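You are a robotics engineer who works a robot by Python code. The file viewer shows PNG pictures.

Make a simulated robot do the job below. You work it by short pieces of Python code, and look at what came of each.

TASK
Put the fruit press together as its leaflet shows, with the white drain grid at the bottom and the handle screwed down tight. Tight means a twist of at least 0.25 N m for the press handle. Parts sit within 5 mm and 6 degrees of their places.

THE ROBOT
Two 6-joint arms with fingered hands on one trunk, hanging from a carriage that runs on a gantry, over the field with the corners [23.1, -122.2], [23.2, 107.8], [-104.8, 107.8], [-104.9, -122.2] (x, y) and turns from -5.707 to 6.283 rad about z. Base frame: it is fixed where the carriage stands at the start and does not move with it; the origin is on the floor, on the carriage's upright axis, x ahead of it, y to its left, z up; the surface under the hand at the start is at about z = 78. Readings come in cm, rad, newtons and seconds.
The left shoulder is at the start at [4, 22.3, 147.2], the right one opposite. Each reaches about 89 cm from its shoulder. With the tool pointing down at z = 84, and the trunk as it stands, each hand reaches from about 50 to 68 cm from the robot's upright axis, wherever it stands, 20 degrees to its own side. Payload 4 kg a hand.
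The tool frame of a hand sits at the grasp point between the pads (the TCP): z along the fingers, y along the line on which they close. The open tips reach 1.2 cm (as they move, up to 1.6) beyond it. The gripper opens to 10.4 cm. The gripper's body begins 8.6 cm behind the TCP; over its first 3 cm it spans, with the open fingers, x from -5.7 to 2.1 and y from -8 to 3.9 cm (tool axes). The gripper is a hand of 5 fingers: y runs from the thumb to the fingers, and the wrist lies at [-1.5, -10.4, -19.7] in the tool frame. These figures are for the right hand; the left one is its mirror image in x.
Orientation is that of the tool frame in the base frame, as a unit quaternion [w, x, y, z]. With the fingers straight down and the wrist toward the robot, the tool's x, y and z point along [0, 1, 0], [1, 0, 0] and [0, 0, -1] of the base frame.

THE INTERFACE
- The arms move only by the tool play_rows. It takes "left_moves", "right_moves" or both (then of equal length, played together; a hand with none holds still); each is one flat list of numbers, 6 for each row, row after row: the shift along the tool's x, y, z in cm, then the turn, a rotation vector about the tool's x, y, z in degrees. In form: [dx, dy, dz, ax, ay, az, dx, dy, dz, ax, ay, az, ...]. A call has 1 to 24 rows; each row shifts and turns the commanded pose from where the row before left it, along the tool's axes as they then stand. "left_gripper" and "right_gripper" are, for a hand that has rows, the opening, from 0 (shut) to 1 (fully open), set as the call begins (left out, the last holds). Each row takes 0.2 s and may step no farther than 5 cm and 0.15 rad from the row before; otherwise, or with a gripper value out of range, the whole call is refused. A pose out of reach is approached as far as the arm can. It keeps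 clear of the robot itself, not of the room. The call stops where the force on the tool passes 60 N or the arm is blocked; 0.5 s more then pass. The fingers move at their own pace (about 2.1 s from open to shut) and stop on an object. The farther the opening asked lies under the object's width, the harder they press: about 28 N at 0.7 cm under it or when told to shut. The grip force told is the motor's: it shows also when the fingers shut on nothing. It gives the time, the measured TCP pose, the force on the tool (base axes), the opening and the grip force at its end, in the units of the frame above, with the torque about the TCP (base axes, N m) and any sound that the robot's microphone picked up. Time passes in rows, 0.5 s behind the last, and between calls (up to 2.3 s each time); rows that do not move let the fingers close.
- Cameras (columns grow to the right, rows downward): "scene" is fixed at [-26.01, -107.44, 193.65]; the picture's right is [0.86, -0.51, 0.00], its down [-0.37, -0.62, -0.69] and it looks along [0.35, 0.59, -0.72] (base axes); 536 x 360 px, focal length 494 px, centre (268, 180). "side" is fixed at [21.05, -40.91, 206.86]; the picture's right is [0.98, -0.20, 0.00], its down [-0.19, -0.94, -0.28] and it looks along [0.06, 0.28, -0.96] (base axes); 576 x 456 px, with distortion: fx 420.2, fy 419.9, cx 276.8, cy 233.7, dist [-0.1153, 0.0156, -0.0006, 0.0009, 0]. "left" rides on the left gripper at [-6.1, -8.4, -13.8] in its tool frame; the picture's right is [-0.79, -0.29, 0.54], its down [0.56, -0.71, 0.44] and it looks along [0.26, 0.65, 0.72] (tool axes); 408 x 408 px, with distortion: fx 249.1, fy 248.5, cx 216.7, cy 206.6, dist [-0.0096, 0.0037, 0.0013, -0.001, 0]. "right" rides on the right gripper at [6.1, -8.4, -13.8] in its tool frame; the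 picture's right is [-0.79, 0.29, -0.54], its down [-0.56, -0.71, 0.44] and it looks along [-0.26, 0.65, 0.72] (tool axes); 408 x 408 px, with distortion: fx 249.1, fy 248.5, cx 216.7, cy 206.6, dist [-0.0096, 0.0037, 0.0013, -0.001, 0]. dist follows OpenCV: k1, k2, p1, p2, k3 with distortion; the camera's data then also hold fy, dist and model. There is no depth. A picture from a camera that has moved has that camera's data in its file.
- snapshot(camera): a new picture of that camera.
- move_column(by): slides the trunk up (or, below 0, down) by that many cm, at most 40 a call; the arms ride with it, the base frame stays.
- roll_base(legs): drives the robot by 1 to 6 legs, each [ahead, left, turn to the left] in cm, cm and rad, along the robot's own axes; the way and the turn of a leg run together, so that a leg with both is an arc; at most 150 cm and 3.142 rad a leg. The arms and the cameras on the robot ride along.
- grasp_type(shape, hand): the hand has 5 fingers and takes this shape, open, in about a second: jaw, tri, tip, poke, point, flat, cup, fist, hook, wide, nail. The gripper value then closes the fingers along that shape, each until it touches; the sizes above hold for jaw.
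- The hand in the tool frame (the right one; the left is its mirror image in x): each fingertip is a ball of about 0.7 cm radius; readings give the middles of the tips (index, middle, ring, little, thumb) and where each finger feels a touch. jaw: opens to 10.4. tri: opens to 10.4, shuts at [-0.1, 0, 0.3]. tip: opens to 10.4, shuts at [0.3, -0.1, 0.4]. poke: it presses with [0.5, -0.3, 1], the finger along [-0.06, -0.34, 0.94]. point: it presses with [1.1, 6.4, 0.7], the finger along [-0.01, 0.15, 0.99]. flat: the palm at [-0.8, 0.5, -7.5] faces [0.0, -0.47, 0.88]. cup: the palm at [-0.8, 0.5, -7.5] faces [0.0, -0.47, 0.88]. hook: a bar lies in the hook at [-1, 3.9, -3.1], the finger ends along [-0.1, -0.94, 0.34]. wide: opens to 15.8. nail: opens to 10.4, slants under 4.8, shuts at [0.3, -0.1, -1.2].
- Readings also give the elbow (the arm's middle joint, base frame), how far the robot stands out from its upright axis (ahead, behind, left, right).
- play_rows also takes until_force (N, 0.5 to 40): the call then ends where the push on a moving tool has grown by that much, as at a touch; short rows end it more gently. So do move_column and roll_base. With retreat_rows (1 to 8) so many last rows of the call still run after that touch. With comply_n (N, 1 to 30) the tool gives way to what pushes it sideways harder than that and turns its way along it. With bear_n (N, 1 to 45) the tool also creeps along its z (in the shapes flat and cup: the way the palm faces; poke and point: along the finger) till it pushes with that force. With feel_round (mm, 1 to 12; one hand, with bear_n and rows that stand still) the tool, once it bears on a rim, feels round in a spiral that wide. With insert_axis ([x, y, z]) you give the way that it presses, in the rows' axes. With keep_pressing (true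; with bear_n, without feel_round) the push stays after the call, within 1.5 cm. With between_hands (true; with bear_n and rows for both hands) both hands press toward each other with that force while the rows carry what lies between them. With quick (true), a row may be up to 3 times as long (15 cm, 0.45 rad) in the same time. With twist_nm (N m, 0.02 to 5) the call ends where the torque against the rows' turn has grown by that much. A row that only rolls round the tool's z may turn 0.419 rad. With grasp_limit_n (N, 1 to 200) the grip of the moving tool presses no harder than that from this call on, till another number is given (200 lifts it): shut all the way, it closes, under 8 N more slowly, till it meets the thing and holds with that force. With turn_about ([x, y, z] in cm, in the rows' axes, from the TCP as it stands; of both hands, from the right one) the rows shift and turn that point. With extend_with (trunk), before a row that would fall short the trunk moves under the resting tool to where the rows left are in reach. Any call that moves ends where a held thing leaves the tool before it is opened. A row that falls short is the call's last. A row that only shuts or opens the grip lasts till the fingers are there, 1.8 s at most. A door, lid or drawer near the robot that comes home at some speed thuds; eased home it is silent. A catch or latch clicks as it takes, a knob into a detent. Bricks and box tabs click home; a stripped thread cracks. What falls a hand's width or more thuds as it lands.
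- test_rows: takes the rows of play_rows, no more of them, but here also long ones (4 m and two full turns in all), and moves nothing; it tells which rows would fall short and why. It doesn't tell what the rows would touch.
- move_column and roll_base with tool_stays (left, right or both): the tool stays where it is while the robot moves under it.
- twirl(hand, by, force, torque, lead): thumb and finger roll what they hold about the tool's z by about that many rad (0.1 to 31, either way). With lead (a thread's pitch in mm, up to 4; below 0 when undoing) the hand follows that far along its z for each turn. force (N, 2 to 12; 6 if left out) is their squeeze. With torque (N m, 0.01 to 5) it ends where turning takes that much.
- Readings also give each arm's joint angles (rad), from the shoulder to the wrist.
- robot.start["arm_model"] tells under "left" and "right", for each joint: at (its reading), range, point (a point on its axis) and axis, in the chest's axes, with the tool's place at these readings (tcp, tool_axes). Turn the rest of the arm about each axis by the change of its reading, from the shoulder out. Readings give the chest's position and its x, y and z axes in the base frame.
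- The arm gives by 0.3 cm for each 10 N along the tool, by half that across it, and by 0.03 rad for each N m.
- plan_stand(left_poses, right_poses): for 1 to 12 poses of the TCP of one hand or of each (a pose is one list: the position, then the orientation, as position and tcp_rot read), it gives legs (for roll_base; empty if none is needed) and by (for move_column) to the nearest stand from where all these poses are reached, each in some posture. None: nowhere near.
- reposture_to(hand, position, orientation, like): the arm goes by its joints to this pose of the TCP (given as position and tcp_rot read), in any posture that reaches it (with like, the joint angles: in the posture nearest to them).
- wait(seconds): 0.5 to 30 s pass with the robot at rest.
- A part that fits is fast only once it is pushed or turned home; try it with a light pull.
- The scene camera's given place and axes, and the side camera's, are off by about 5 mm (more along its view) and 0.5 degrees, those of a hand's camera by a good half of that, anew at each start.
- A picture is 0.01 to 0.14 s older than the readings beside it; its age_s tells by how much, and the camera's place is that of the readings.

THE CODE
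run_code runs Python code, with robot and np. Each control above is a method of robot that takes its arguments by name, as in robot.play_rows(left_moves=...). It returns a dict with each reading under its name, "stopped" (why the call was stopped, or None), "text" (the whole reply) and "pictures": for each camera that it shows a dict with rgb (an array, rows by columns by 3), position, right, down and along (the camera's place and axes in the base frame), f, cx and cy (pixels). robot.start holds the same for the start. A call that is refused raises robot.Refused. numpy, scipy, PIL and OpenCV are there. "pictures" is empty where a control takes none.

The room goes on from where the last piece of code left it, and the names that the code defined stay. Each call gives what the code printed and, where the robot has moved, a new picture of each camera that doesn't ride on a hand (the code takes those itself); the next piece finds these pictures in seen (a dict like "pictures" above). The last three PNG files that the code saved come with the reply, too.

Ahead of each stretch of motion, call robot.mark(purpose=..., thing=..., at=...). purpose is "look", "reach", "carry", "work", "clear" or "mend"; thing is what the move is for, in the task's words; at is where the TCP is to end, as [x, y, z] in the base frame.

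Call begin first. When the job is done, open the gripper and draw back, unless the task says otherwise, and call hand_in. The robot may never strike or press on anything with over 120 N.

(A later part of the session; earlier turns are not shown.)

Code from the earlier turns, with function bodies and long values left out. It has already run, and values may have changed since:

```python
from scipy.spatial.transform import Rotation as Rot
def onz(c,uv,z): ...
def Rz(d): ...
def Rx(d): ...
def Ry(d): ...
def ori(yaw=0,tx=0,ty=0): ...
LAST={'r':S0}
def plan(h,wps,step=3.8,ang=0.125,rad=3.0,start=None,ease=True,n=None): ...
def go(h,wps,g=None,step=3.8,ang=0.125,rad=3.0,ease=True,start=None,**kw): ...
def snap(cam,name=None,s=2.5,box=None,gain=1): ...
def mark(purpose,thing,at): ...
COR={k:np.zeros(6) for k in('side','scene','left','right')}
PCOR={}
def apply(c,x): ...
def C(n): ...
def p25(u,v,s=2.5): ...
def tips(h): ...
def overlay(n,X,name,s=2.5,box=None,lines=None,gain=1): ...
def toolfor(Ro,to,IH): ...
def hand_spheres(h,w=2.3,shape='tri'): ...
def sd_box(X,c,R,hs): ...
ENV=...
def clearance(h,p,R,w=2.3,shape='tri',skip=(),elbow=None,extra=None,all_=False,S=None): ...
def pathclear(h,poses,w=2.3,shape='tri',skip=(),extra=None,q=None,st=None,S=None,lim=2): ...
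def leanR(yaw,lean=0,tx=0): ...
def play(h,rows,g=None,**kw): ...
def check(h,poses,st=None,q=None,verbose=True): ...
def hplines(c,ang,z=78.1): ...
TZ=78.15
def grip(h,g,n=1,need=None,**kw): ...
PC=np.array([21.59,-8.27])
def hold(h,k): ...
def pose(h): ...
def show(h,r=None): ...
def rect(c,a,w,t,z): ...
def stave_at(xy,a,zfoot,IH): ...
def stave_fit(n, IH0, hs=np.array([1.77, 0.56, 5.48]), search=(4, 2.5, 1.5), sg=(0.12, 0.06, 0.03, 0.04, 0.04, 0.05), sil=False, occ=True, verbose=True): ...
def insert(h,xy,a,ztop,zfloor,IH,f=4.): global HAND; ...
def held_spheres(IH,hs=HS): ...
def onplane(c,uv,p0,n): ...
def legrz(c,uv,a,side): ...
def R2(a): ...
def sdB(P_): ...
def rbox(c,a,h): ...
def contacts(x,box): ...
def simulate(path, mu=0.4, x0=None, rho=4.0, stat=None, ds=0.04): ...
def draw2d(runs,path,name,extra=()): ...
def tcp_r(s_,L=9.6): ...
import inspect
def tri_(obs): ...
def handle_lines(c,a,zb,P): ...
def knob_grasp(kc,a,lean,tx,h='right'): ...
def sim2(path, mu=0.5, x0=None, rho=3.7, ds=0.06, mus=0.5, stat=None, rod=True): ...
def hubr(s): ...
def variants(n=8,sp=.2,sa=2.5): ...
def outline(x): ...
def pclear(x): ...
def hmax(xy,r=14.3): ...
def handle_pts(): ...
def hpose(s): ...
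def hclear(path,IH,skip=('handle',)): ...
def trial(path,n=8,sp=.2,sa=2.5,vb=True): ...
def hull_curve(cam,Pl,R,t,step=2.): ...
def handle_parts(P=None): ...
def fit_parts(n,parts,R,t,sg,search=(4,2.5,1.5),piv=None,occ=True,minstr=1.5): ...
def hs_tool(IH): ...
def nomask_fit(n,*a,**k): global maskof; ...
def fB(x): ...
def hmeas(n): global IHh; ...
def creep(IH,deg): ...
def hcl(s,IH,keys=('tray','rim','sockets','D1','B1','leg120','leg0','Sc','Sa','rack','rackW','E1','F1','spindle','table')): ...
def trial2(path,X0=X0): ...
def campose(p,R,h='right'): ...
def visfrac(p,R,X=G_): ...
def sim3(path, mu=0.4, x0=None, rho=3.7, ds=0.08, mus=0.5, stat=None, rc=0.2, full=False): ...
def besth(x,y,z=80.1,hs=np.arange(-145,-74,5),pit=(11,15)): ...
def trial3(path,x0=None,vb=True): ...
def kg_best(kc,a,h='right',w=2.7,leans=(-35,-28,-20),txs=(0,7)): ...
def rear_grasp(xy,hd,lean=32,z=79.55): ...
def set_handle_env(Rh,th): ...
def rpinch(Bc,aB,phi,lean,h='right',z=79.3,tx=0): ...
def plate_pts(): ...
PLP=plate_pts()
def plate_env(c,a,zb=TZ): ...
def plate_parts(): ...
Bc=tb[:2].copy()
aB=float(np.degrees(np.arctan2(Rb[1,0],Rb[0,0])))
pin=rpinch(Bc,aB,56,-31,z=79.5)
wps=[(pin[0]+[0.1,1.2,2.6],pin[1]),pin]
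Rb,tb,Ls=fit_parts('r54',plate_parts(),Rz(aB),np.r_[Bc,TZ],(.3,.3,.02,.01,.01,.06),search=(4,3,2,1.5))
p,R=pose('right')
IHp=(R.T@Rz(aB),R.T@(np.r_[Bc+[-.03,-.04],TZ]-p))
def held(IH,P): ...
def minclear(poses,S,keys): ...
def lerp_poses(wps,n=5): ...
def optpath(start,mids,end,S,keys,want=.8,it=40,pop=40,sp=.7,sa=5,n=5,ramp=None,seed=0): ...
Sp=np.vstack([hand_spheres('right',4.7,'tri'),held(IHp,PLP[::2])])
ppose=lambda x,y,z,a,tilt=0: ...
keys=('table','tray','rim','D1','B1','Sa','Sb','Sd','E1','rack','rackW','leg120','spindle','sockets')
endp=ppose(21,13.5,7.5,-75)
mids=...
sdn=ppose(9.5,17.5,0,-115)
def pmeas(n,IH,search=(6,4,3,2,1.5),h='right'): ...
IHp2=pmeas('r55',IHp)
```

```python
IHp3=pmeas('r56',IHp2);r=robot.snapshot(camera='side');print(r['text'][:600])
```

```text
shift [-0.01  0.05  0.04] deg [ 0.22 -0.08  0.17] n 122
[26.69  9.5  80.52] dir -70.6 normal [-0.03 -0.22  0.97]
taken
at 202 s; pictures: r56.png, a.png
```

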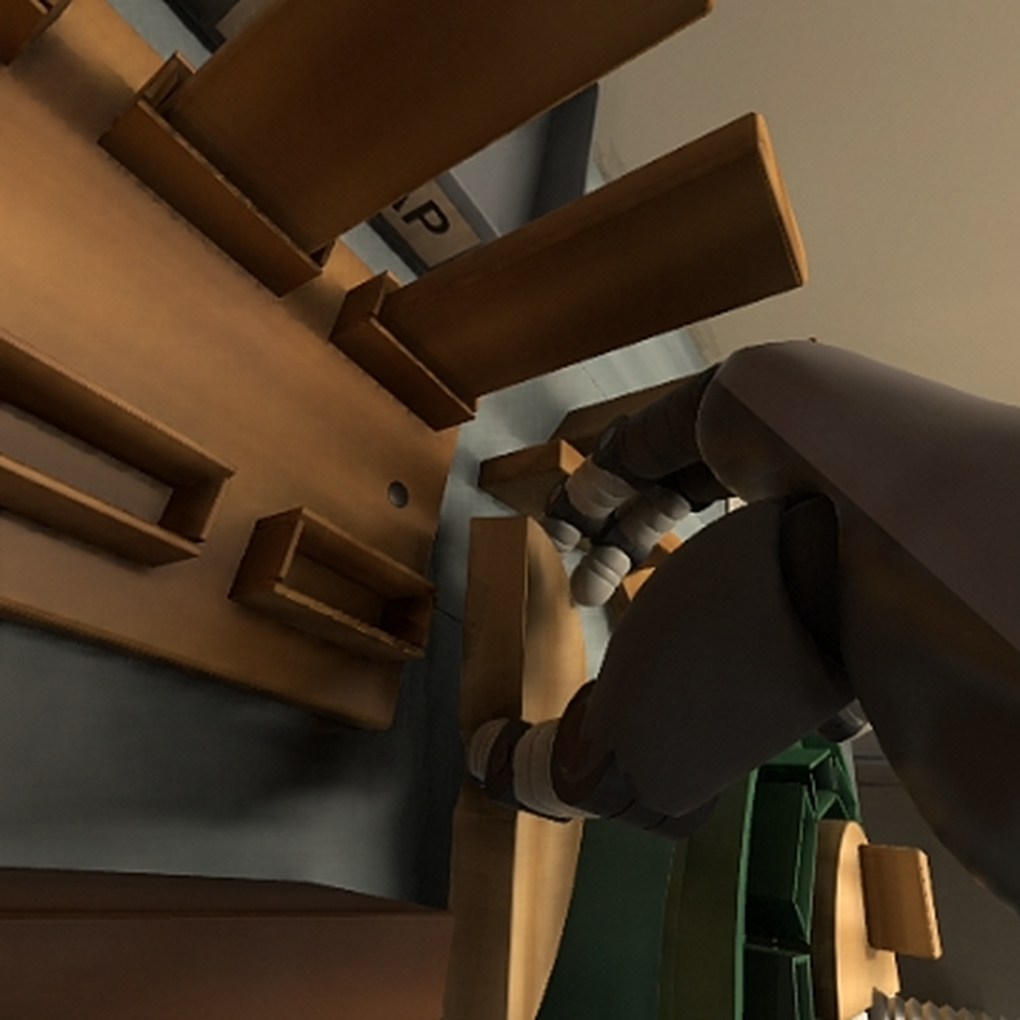

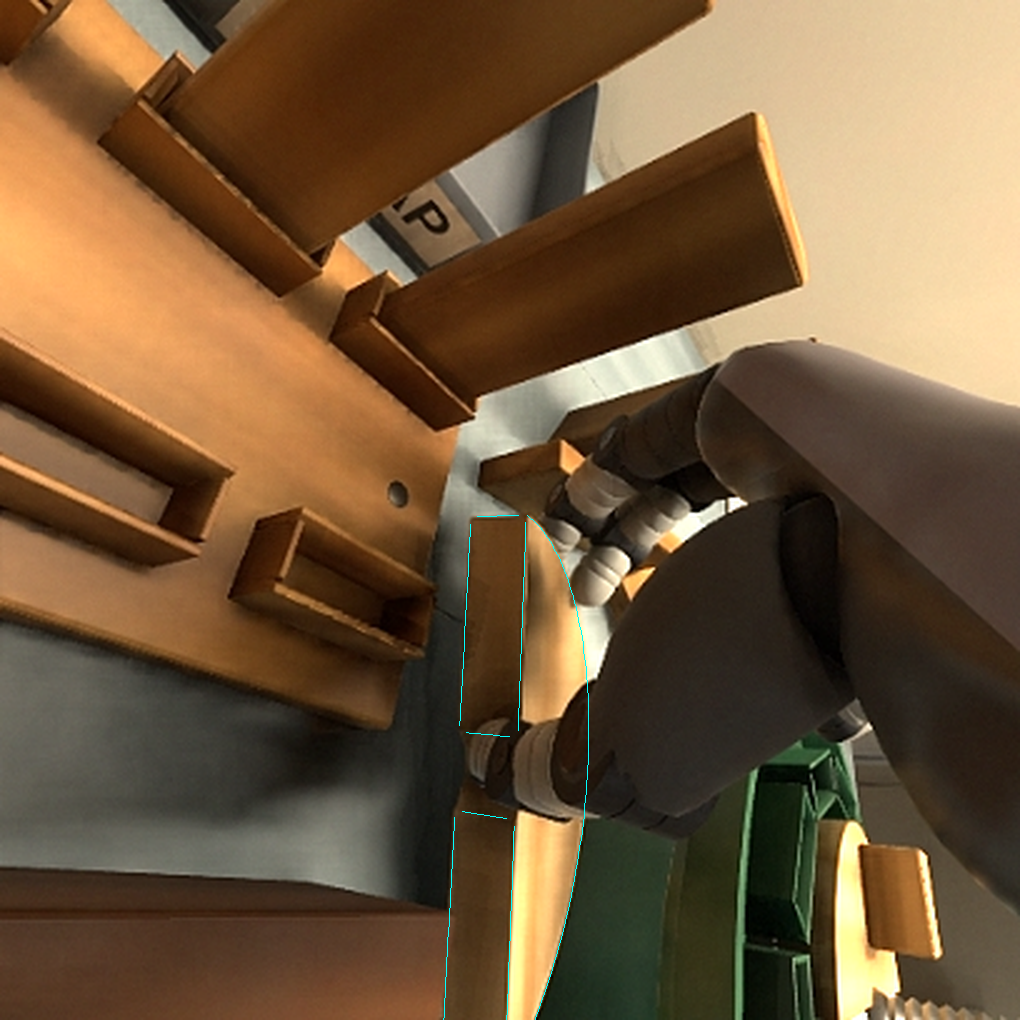

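```python
p,R=pose('right');IHp=IHp3;T=np.array(LAST['r']['right_fingertips']);ax=T[0]-T[4];ax/=np.linalg.norm(ax)
def droop(IH,deg):
    Q=Rot.from_rotvec(ax*np.radians(deg)).as_matrix();return Q@IH[0],Q@(IH[1]-T[4])+T[4]
print([ (d,np.round((R@droop(IHp,d)[0])[:,2],2)) for d in(-10,10)])
sgn=1 if (R@droop(IHp,10)[0])[1,2]<(R@IHp[0])[1,2] else -1
Sp=np.vstack([hand_spheres('right',4.6,'tri'),held(IHp,PLP[::3]),held(droop(IHp,sgn*12),PLP[::3])])
Sp2=np.vstack([Sp,held(droop(IHp,sgn*25),PLP[::3])])
tp_=lambda x,y,z,a:(np.array([x,y,z]),leanR(a,-27))
keys=('table','tray','rim','D1','B1','Sa','Sb','Sc','E1','rack','rackW','leg120','foot120','spindle','sockets')
endp=tp_(11.7,14.2,83.8,-58)
mids=optpath((p,R),[tp_(29.5,10.5,84,-20),tp_(26,11.5,87,-28),tp_(18,12.5,87,-45)],endp,Sp2,keys,want=1.,ramp=.1,it=35)
for p_,R_ in mids: print(p_,R_[:,2],np.degrees(np.arctan2(R_[1,1],R_[0,1])))
print(np.round(minclear(lerp_poses([(p,R)]+mids+[endp]),Sp,keys),2))
rows,poses=plan('right',mids+[endp],step=2.6,rad=1);check('right',poses)
```

```text
[(-10, array([-0.  , -0.05,  1.  ])), (10, array([-0.06, -0.38,  0.92]))]
cost 1.13 [0.08 0.36 1.09 1.79 2.7  2.85 3.02 2.92 2.77 2.63 2.48 2.31 2.23 2.15 2.3  2.5  2.48 1.96 1.37 0.77]
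[23.99 10.94 88.41] [-0.26 -0.44 -0.86] -29.429445670670056
[23.59 11.19 88.11] [-0.29 -0.38 -0.88] -40.268977091170484
[18.91 12.4  86.72] [-0.34 -0.33 -0.88] -46.98892896256077
[1.17 0.49 1.09 1.79 2.7  2.85 3.02 3.19 3.35 3.51 3.48 3.13 2.78 2.58 2.55 2.5  2.48 2.57 2.34 1.87]
n 12 err 0.01 margin 0.43 maxstep 0.12 min|q5| 0.81 elbow 1.14 q [-0.14  0.03  0.    1.51 -0.76 -1.41  0.99]
at 202 s; pictures: none, as the robot has not moved
```

```python
w1=(p+[-.9,1.1,1.1],R);wps=[w1,(np.array([25,11.2,87.3]),mids[0][1]),mids[2],endp]
print(np.round(minclear(lerp_poses([(p,R)]+wps),Sp,keys),2))
go('right',wps,step=2.6,rad=1.5)
IHp=pmeas('r57',IHp,search=(10,6,4,3,2,1.5))
```

```text
[-0.02  0.2   0.42  0.64  0.86  0.41  0.5   1.41  2.15  2.8   2.99  2.71  2.48  2.39  2.55  2.5   2.48  2.57  2.34  1.87]
n 11 err 0.00 margin 0.43 maxstep 0.13 min|q5| 0.79 elbow 1.15 q [-0.14  0.03  0.    1.51 -0.76 -1.41  0.99]
right t 204.4 p [11.84 14.21 83.76] z [-0.38 -0.25 -0.89] yaw -57.8 F [0.4, -0.5, -0.4] T [0.02, -0.01, -0.04] w 4.44 g 17.9 stop 
    right_touch: [[0.81, 2.76, 0.45], [-0.61, 2.81, 1.14], -, -, [-0.11, -2.68, 0.42]]
shift [-0.02  0.04  0.01] deg [ 0.55 -1.81  0.12] n 126
[ 9.9  17.67 82.42] dir -112.0 normal [-0.17 -0.16  0.97]
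at 204 s; pictures: scene, side, r57.png, a.png
```

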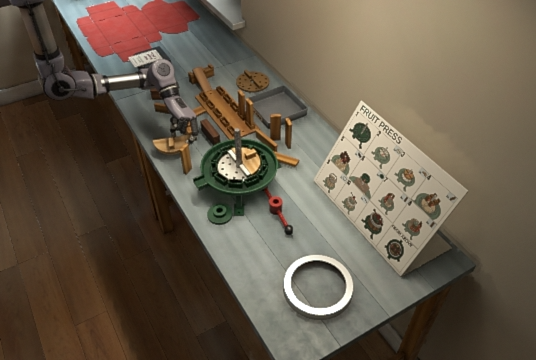

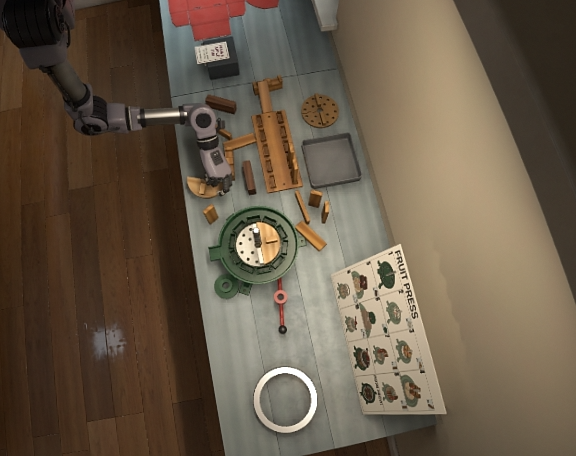

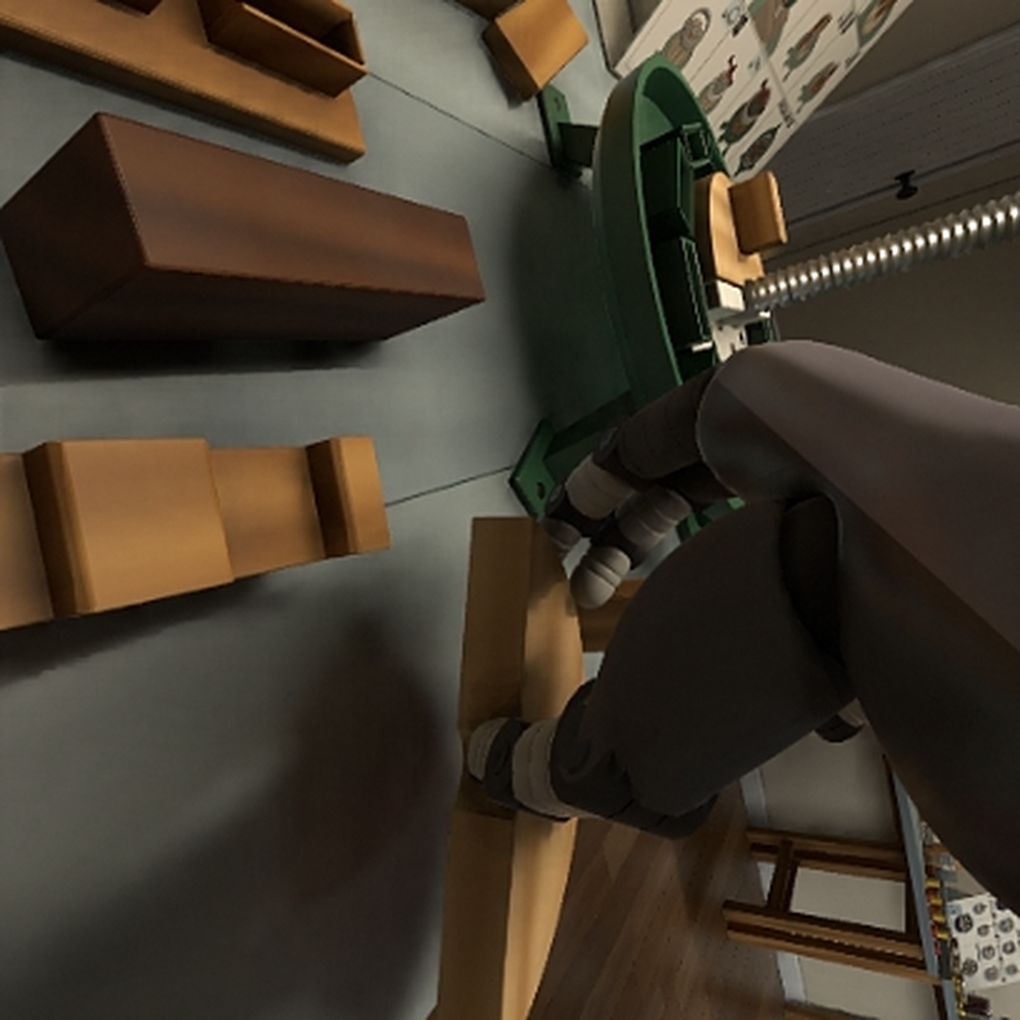

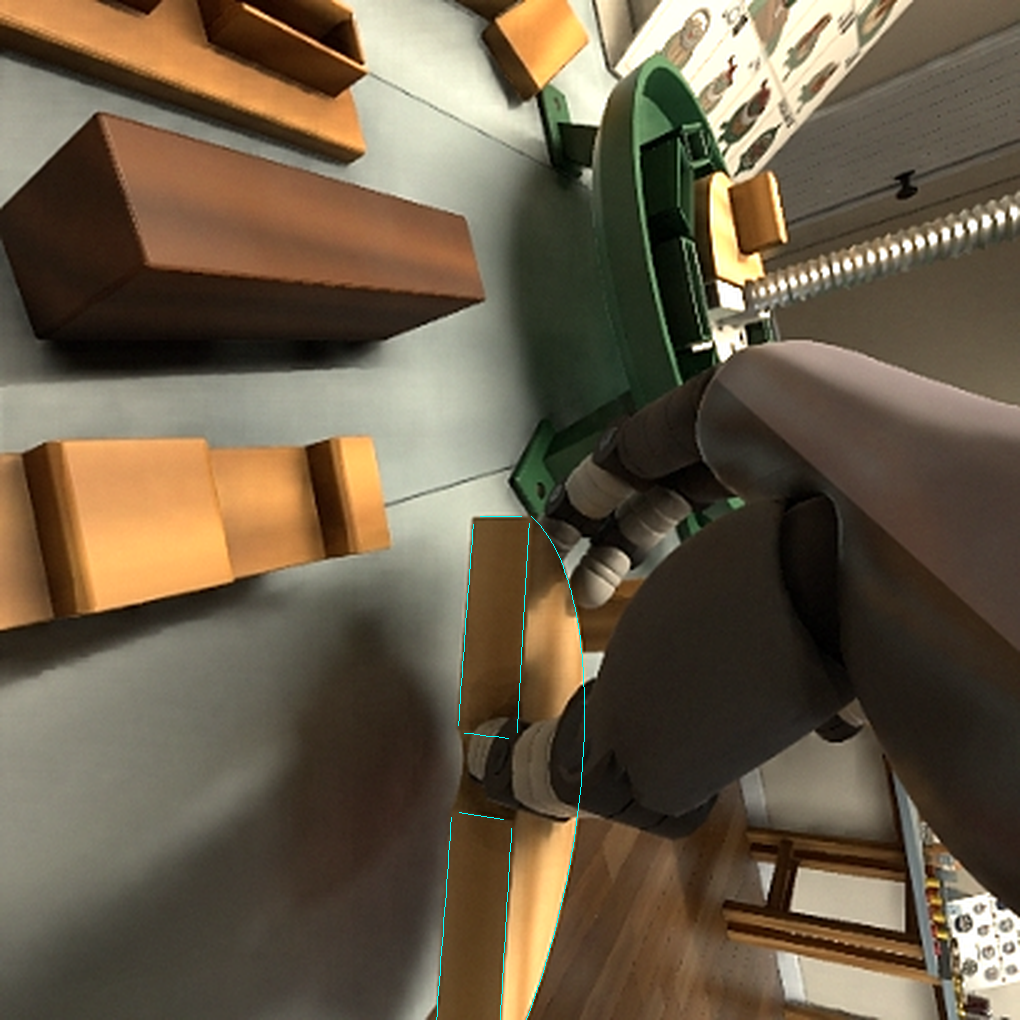

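```python
p,R=pose('right')
for tl in(0,3,6):
    Ro=Rz(-115)@Ry(tl);sdn=toolfor(Ro,[9.3,17.5,TZ+6.55*np.sin(np.radians(tl))+.05],IHp);print(tl,sdn[0],clearance('right',*sdn,6.8,'tri',all_=2))
Ro=Rz(-115)@Ry(2);sdn=toolfor(Ro,[9.3,17.5,TZ+.2],IHp)
mark('carry','half plate, to a free spot to take it by its knob',sdn[0])
go('right',[(sdn[0]+[0,0,1.],sdn[1]),sdn],step=1.2,ang=.07,rad=.5)
r=grip('right',6.6/10.4,2)
IHx=pmeas('r58',IHp,search=(5,4,3,2,1.5))
```

```text
0 [11.34 14.17 79.73] {'table': (0.24, 16), 'B1': (1.53, 12)}
3 [11.31 14.1  79.96] {'table': (0.37, 0)}
6 [11.28 14.04 80.18] {'table': (0.48, 0)}
n 6 err 0.00 margin 0.40 maxstep 0.09 min|q5| 1.41 elbow 1.17 q [-0.01 -0.01  0.    1.17 -0.92 -1.43  1.09]
right t 205.9 p [11.25 14.02 79.92] z [-0.53 -0.33 -0.78] yaw -59.8 F [-1.9, 0.6, 1.3] T [-0.03, 0.02, -0.01] w 4.44 g 18.0 stop 
    right_touch: [[0.81, 2.78, 0.49], [-0.65, 2.86, 1.08], -, -, [-0.08, -2.62, 0.31]]
right t 207.6 p [11.23 13.89 80.04] z [-0.53 -0.33 -0.78] yaw -59.8 F [0.4, 0.1, -0.4] T [-0.02, -0.04, 0.01] w 6.62 g 0.1 stop 
shift [0.12 0.06 0.01] deg [-1.29  0.44 -1.17] n 128
[ 9.38 17.33 78.55] dir -116.0 normal [-0.   -0.01  1.  ]
at 208 s; pictures: scene, side, r58.png, a.png
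```

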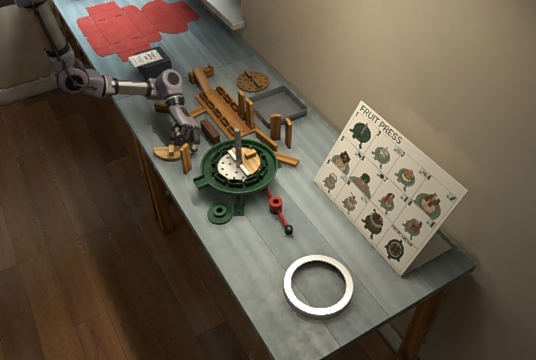

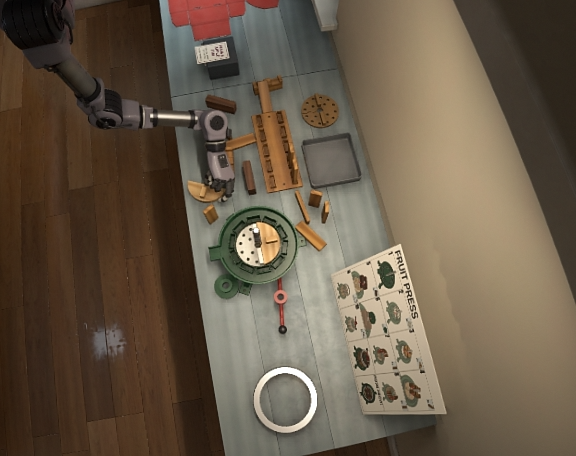

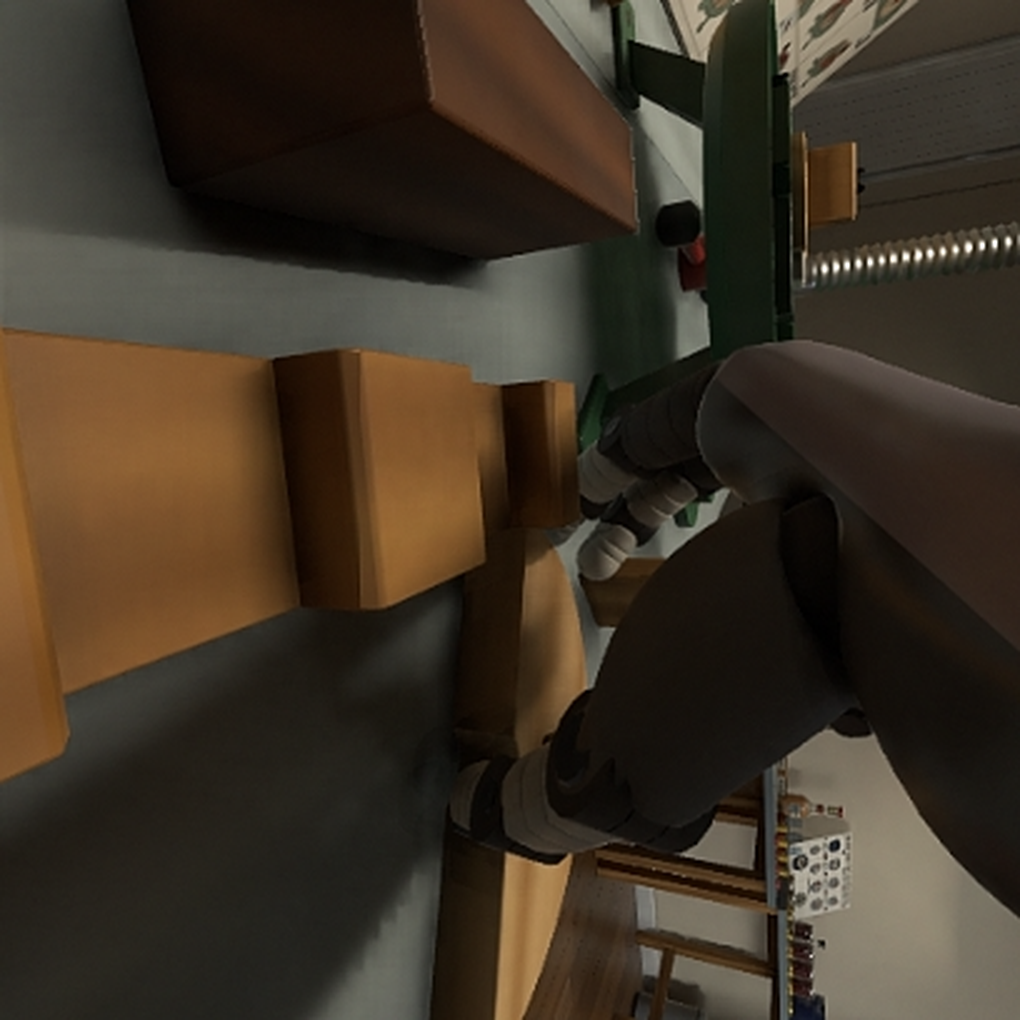

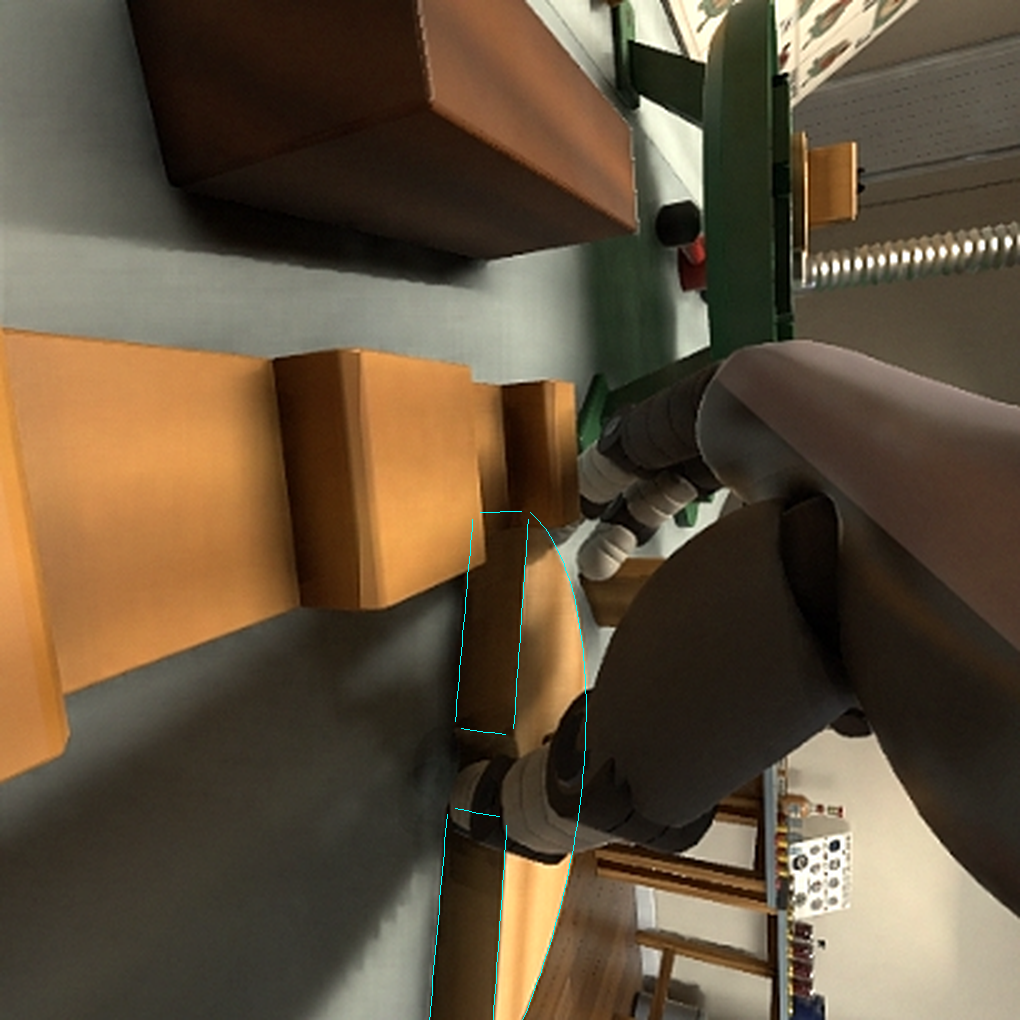

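```python
Rb,tb,Ls=fit_parts('r58',plate_parts(),Rz(-116),np.array([8.8,16.7,TZ]),(.5,.5,.02,.002,.002,.04),search=(5,4,3,2,1.5));Bc=tb[:2].copy();aB=float(np.degrees(np.arctan2(Rb[1,0],Rb[0,0])));print(Bc,aB)
ENV['plateB']=plate_env(Bc,aB);p,R=pose('right')
def knob_grasp2(Bc,aB,dz=0): return knob_grasp(Bc+4.25*Rz(aB)[:2,0],aB,0,0)[0]+[0,0,dz],ori(aB+90)
kg=knob_grasp2(Bc,aB);pre=knob_grasp2(Bc,aB,3.2)
wps=[(p+[.4,.2,3.],R),pre];rows,poses=plan('right',wps,step=2.5,rad=1.5);pathclear('right',poses,6.6)
mark('reach','half plate, by its knob',kg[0])
rows=np.array(rows);play('right',rows[:2]) if False else None
```

```text
shift [ 0.05 -0.1   0.01] deg [-0.06  0.02  0.41] n 109
[ 8.85 16.6 ] -115.59266097553406
clear {'table': (1.76, 'sph0', 'row0'), 'plateB': (0.71, 'sph0', 'row0')}
at 208 s; pictures: none, as the robot has not moved
```

```python
go('right',wps,step=2.5,rad=1.5)
snap('right','r59')
def knob_parts():
    o=[]
    for y in(.775,-.775): o.append(('line',np.c_[np.linspace(2.7,5.9,14),np.full(14,y),np.full(14,3.42)]))
    for x in(2.55,6.05): o.append(('line',np.c_[np.full(6,x),np.linspace(-.6,.6,6),np.full(6,3.42)]))
    return o
Rb,tb,Ls=fit_parts('r59',plate_parts()+knob_parts(),Rz(aB),np.r_[Bc,TZ],(.4,.4,.02,.002,.002,.04),search=(5,4,3,2,1.5));Bc=tb[:2].copy();aB=float(np.degrees(np.arctan2(Rb[1,0],Rb[0,0])));print(Bc,aB);overlay('r59',None,'a.png',2.5,None,Ls,1.6)
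```

```text
n 10 err 0.00 margin 0.40 maxstep 0.14 min|q5| 0.72 elbow 1.23 q [-0.65  0.44  0.    1.89 -0.15 -0.72  0.89]
right t 210.0 p [ 6.95 12.89 84.25] z [-0.01 -0.   -1.  ] yaw -25.8 F [0.2, -0.4, -0.2] T [0.01, 0.03, 0.01] w 6.58 g 0.1 stop 
shift [ 0.2   0.29 -0.  ] deg [0.   0.03 2.29] n 211
[ 9.05 16.89] -113.30677238779269
at 210 s; pictures: scene, side, r59.png, a.png
```

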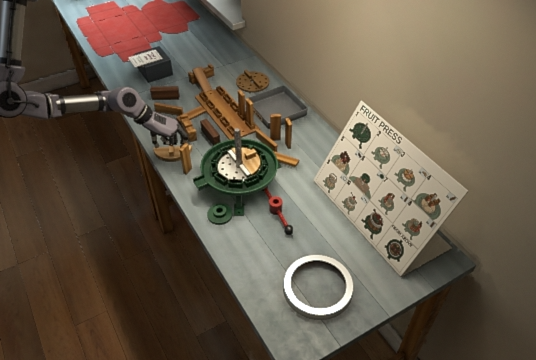

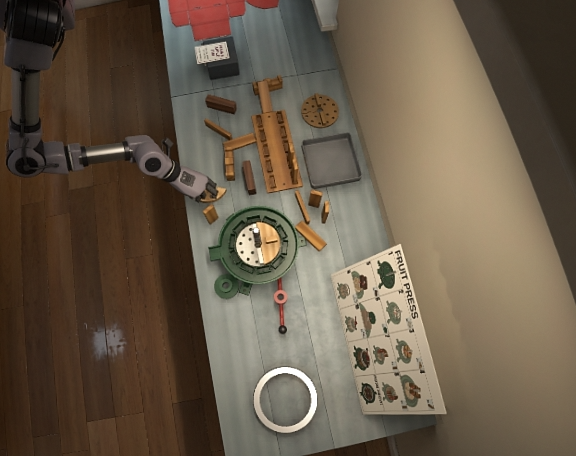

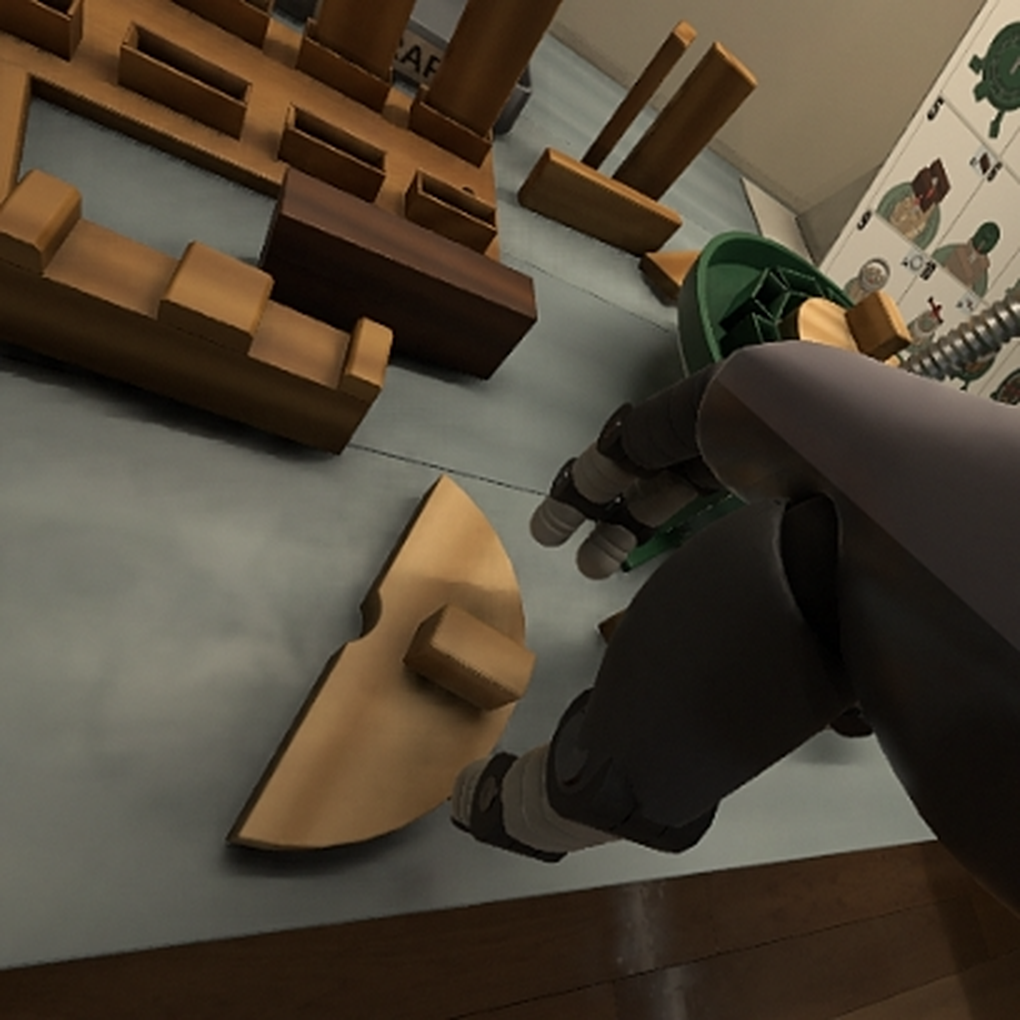

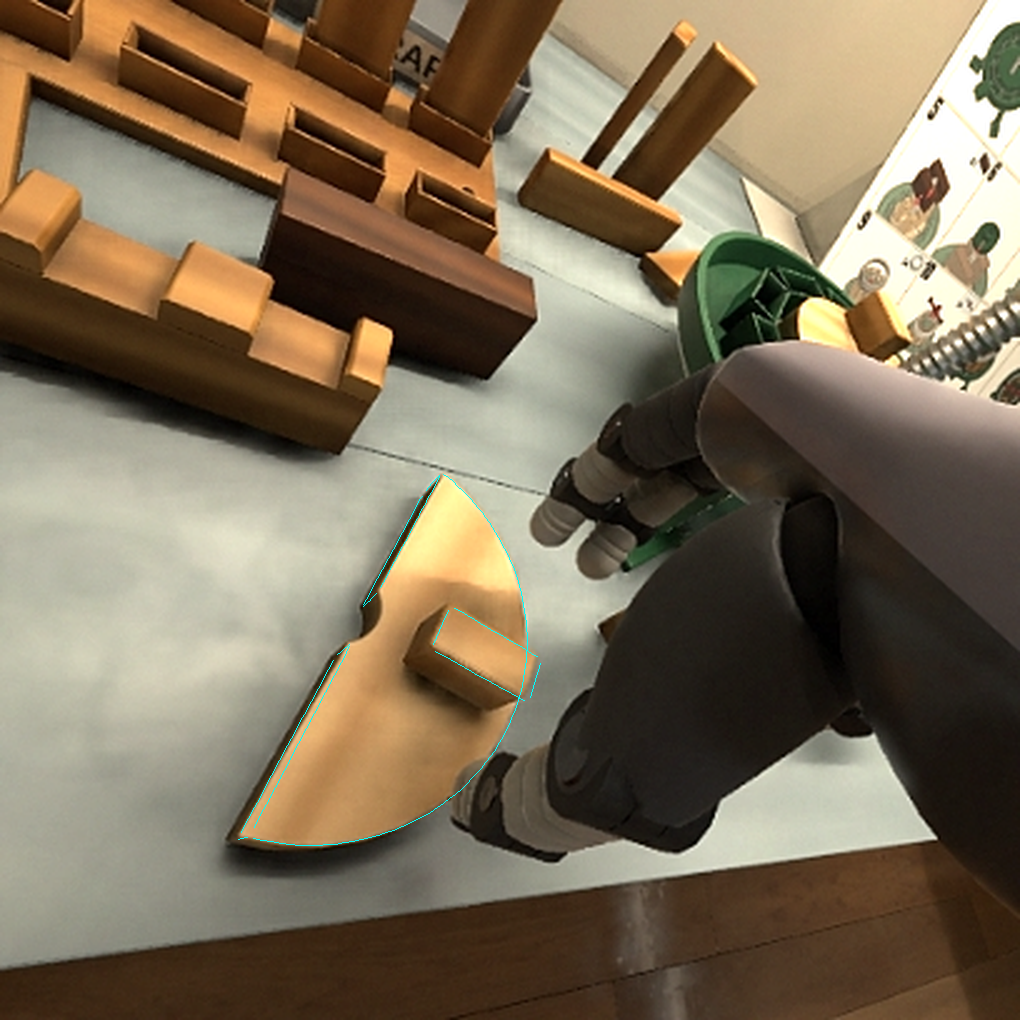

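```python
def plate_top_parts(): P=plate_parts();return [P[0],P[3],P[4]]
Rb,tb,Ls=fit_parts('r59',plate_top_parts(),Rz(aB-1),np.r_[Bc+[.05,.2],TZ],(.4,.4,.02,.002,.002,.04),search=(2,1.5,1.2));Bc=tb[:2].copy();aB=float(np.degrees(np.arctan2(Rb[1,0],Rb[0,0])));print(Bc,aB);overlay('r59',None,'a.png',5,(80,180,230,350),hplines(Bc,aB,TZ),1.3)
```

```text
shift [-0.05 -0.11  0.01] deg [-0.04 -0.03 -0.62] n 116
[ 9.05 16.99] -114.93016520053126
at 210 s; pictures: a.png
```

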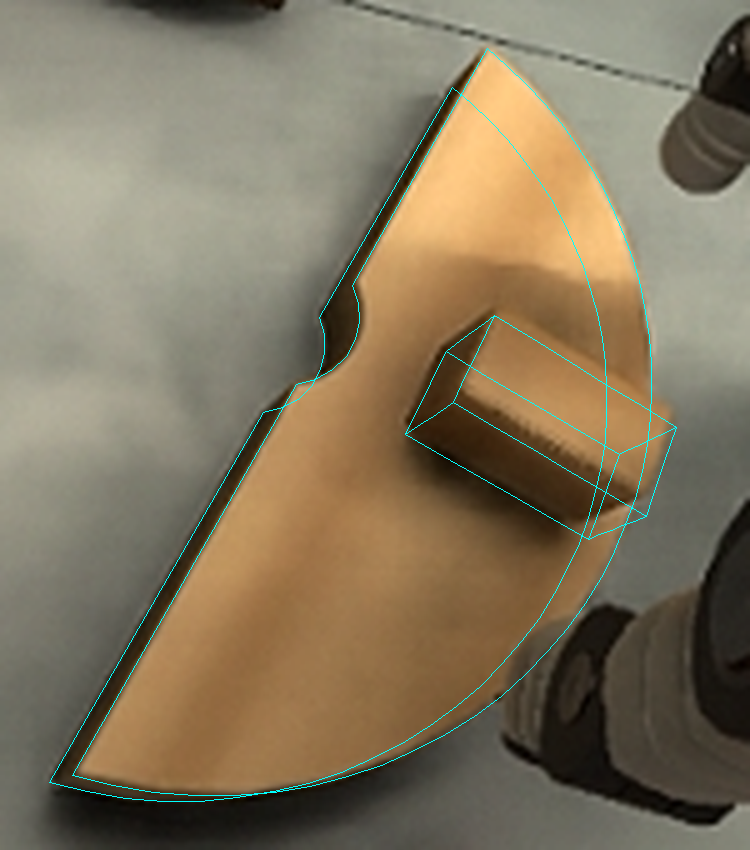

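```python
kg=knob_grasp2(Bc,aB);mark('reach','half plate, by its knob',kg[0])
go('right',[kg],g=3.2/10.4,step=1.,ease=False)
r=grip('right',0,3,need=10,grasp_limit_n=20)
p,R=pose('right');ENV.pop('plateB');IHp=(R.T@Rz(aB),R.T@(np.r_[Bc,TZ]-p))
GC0=np.array([21.59,-8.33])
ENV['plateA']=plate_env(PC+[.05,0],0,85.11);ENV['rib']=lambda X:sd_box(X,np.r_[GC0,85.11+.62],np.eye(3),np.array([.55,6.6,.63]))
prep=toolfor(Rz(180),np.r_[PC+[-.9,0],87.6],IHp)
wps=[(p+[0,0,5],R),(p+[1.5,-1.5,12.3],ori(-38)),(np.array([12.5,-1,94]),ori(-68)),(prep[0]+[-1.2,.8,1.8],ori(-88)),prep]
rows,poses=plan('right',wps,step=3.4,rad=3);w=pathclear('right',poses[1:],1.6,extra=held(IHp,PLP));check('right',poses)
```

```text
n 4 err 0.00 margin 0.52 maxstep 0.03 min|q5| 0.65 elbow 1.77 q [-0.6   0.37  0.    1.77 -0.17 -0.65  0.83]
right t 211.3 p [ 7.33 13.2  81.39] z [ 0.  0. -1.] yaw -24.8 F [-0.1, -0.7, 0.1] T [-0.01, 0.0, 0.0] w 3.14 g 0.0 stop 
right t 213.0 p [ 7.3  13.18 81.4 ] z [ 0.01  0.   -1.  ] yaw -24.9 F [0.0, -0.2, -0.4] T [-0.02, 0.0, 0.0] w 0.92 g 20.0 stop 
    right_touch: [[0.6, 0.62, 0.44], [-1.01, 0.74, 0.45], -, -, [0.01, -0.9, 0.42]]
clear {'Sc': (1.39, 'sph91', 'row3'), 'spindle': (0.72, 'sph135', 'row11'), 'sockets': (1.3, 'sph45', 'row11'), 'rib': (1.61, 'sph37', 'row11')}
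n 13 err 0.00 margin 0.38 maxstep 0.14 min|q5| 0.69 elbow 1.45 q [-0.07  0.67  0.    1.45  0.02 -1.39  1.6 ]
at 213 s; pictures: scene, side
```

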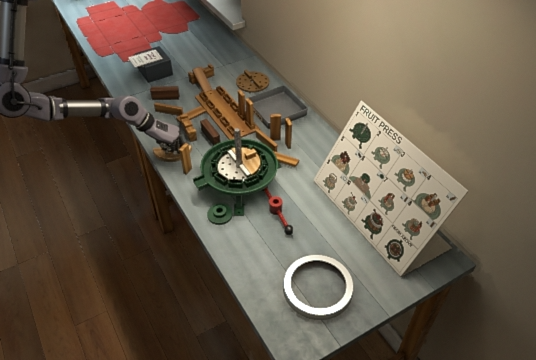

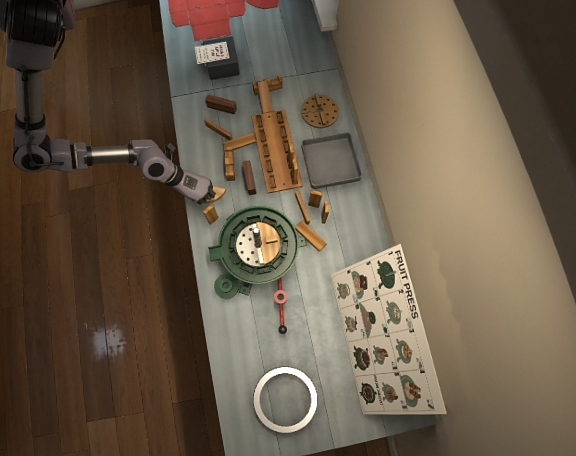

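```python
mark('carry','half plate, onto the front of the grid',prep[0]+[.85,0,-2.5])
go('right',wps,step=3.4,rad=3)
snap('right','r60');p,R=pose('right');Rb,tb,Ls=fit_parts('r60',plate_top_parts()+knob_parts(),R@IHp[0],p+R@IHp[1],(.12,.12,.06,.03,.03,.03),search=(3,2,1.5),piv=p,occ=False)
print(tb,'dir %.1f'%np.degrees(np.arctan2(Rb[1,0],Rb[0,0])),Rb[:,2]);overlay('r60',None,'a.png',2.5,None,Ls+hplines(PC+[.05,0],0,85.11),1.2)
```

```text
n 13 err 0.00 margin 0.38 maxstep 0.14 min|q5| 0.69 elbow 1.45 q [-0.07  0.67  0.    1.45  0.02 -1.39  1.6 ]
right t 216.2 p [16.61 -8.42 90.79] z [ 0. -0. -1.] yaw -89.9 F [0.2, 0.8, -1.3] T [0.0, 0.01, -0.02] w 0.89 g 19.6 stop 
    right_touch: [[0.7, 0.77, 0.35], [-1.02, 0.71, 0.31], -, -, [0.03, -0.88, 0.23]]
shift [0.02 0.11 0.07] deg [ 0.1   1.26 -2.73] n 93
[20.74 -8.47 87.52] dir 177.3 [ 0.02 -0.    1.  ]
at 216 s; pictures: scene, side, r60.png, a.png
```

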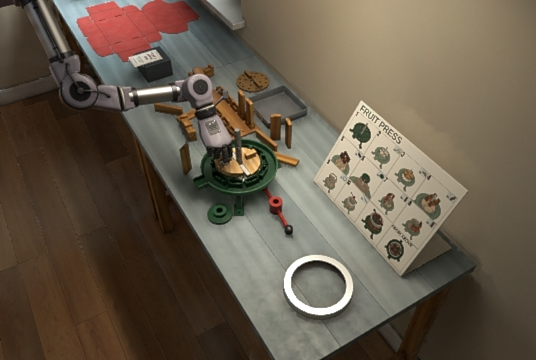

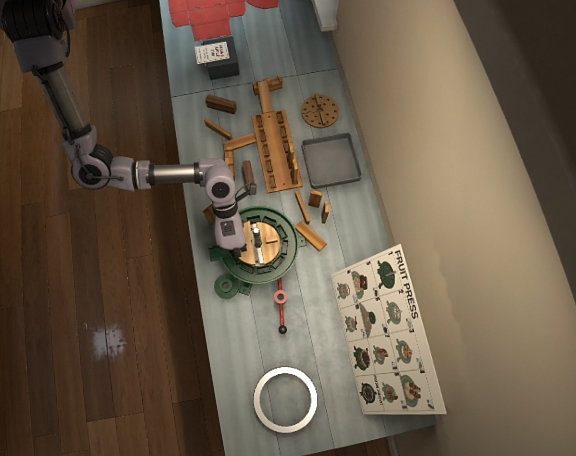

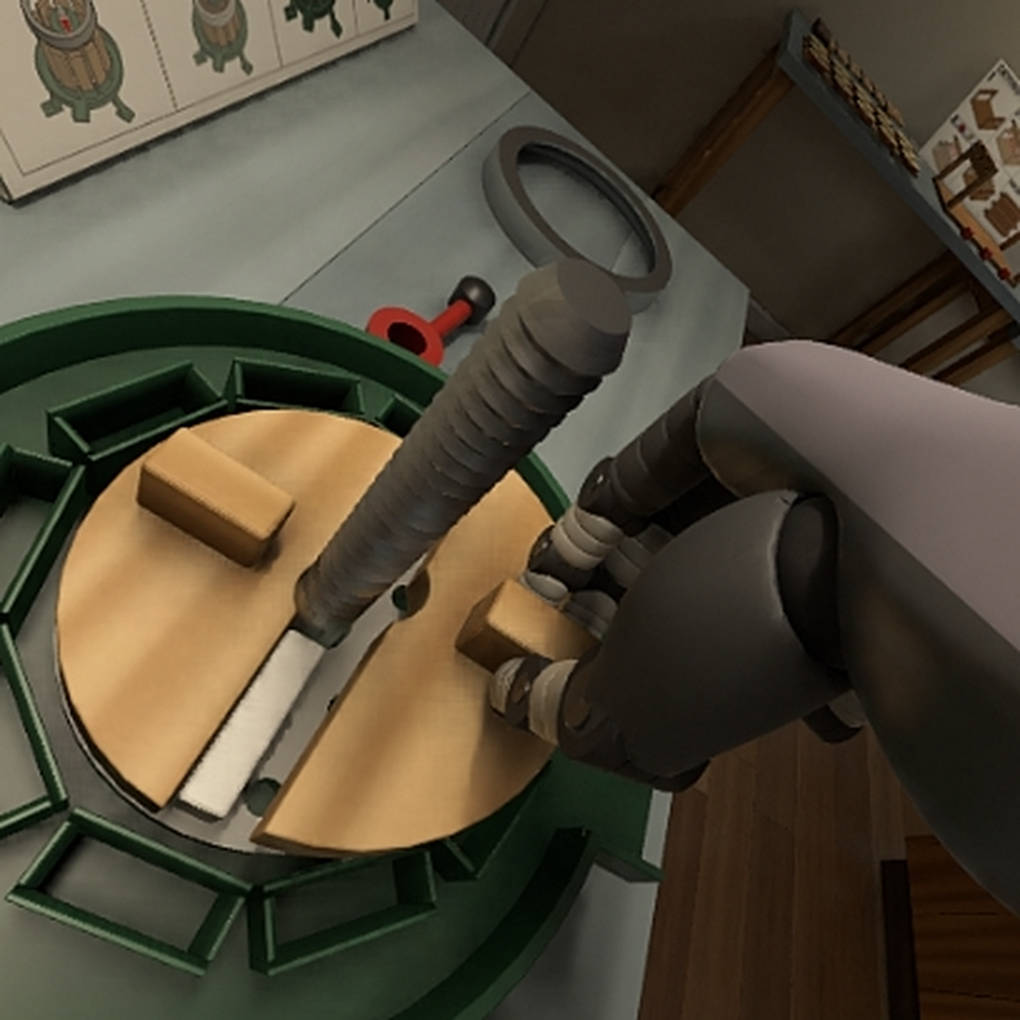

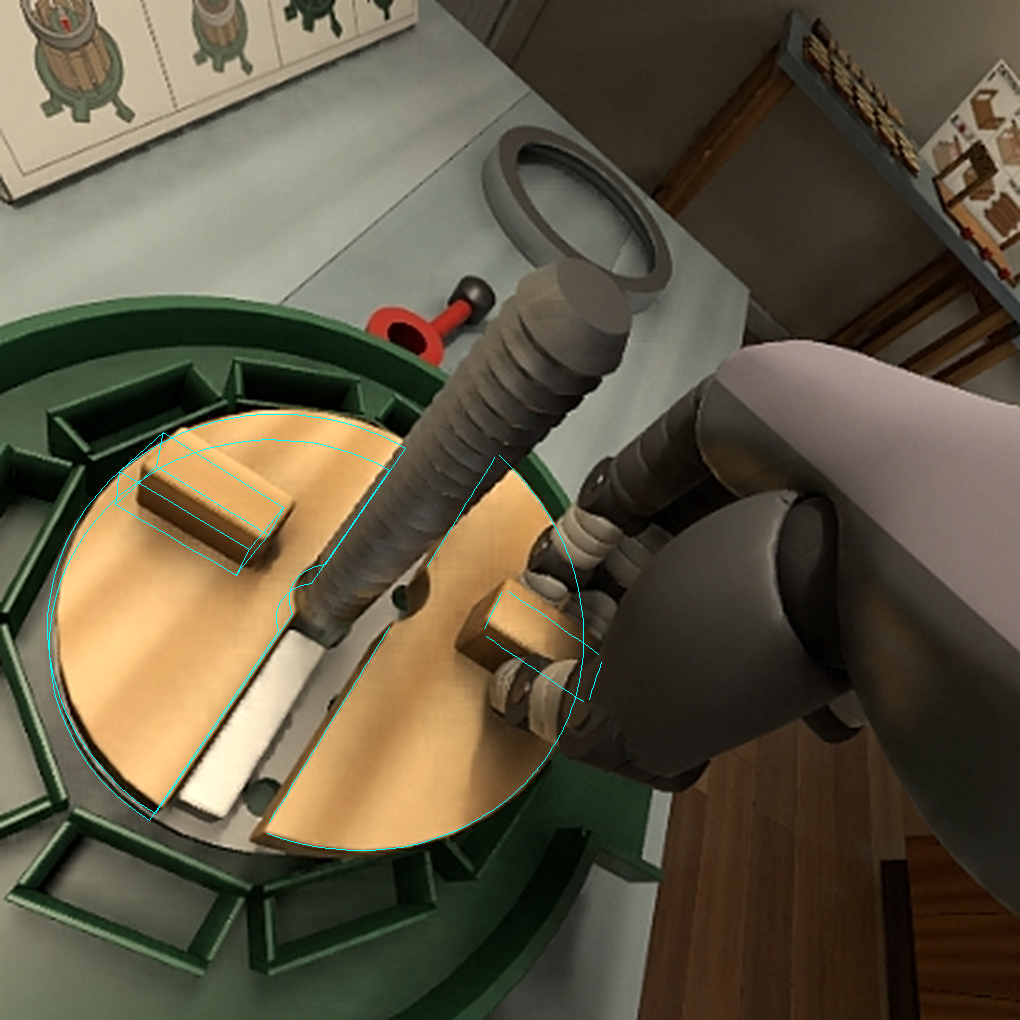

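```python
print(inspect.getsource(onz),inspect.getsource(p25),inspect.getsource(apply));print(COR,PCOR.keys())
def loc(X,a): return (X[:2]-PC)@Rz(a)[:2,:2]
for n,a,pts in[('r60',90,[(72,810),(252,887),(205,975),(7,897)]),('r60',126,[(258,892),(430,850),(437,908),(268,975)]),('r48',270,[(228,505),(407,350),(478,421),(333,600)])]:
    for z in(86.0,86.3):
        print(n,a,z,[np.round(loc(onz(C(n),p25(*u) if False else ((u[0]+.5)/2.5-.5,(u[1]+.5)/2.5-.5),z),a),2) for u in pts])
```

```text
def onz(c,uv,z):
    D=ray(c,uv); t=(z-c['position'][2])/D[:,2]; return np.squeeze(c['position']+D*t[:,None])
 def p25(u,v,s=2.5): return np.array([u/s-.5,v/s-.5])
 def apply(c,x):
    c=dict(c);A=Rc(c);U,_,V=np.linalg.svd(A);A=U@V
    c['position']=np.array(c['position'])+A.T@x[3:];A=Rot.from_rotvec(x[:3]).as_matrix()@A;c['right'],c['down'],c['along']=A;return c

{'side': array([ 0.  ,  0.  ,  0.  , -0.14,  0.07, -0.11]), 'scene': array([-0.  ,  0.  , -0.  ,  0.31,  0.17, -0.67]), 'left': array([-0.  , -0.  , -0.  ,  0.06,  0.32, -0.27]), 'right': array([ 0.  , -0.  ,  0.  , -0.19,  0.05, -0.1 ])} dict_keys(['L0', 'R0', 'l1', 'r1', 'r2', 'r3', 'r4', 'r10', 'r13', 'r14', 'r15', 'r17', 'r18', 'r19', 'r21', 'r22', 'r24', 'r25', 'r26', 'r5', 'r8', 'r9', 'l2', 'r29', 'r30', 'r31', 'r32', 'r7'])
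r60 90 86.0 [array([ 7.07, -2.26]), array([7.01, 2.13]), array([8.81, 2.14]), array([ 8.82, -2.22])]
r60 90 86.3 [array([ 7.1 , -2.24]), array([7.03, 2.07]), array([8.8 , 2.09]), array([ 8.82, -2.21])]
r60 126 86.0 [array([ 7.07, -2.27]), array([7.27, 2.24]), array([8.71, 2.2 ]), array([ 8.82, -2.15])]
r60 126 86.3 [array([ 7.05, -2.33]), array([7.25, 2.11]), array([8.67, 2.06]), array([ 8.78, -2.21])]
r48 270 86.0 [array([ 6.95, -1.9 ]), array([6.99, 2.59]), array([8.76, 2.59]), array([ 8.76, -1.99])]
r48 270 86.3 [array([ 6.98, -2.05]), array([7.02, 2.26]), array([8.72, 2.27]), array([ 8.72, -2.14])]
at 216 s; pictures: none, as the robot has not moved
```

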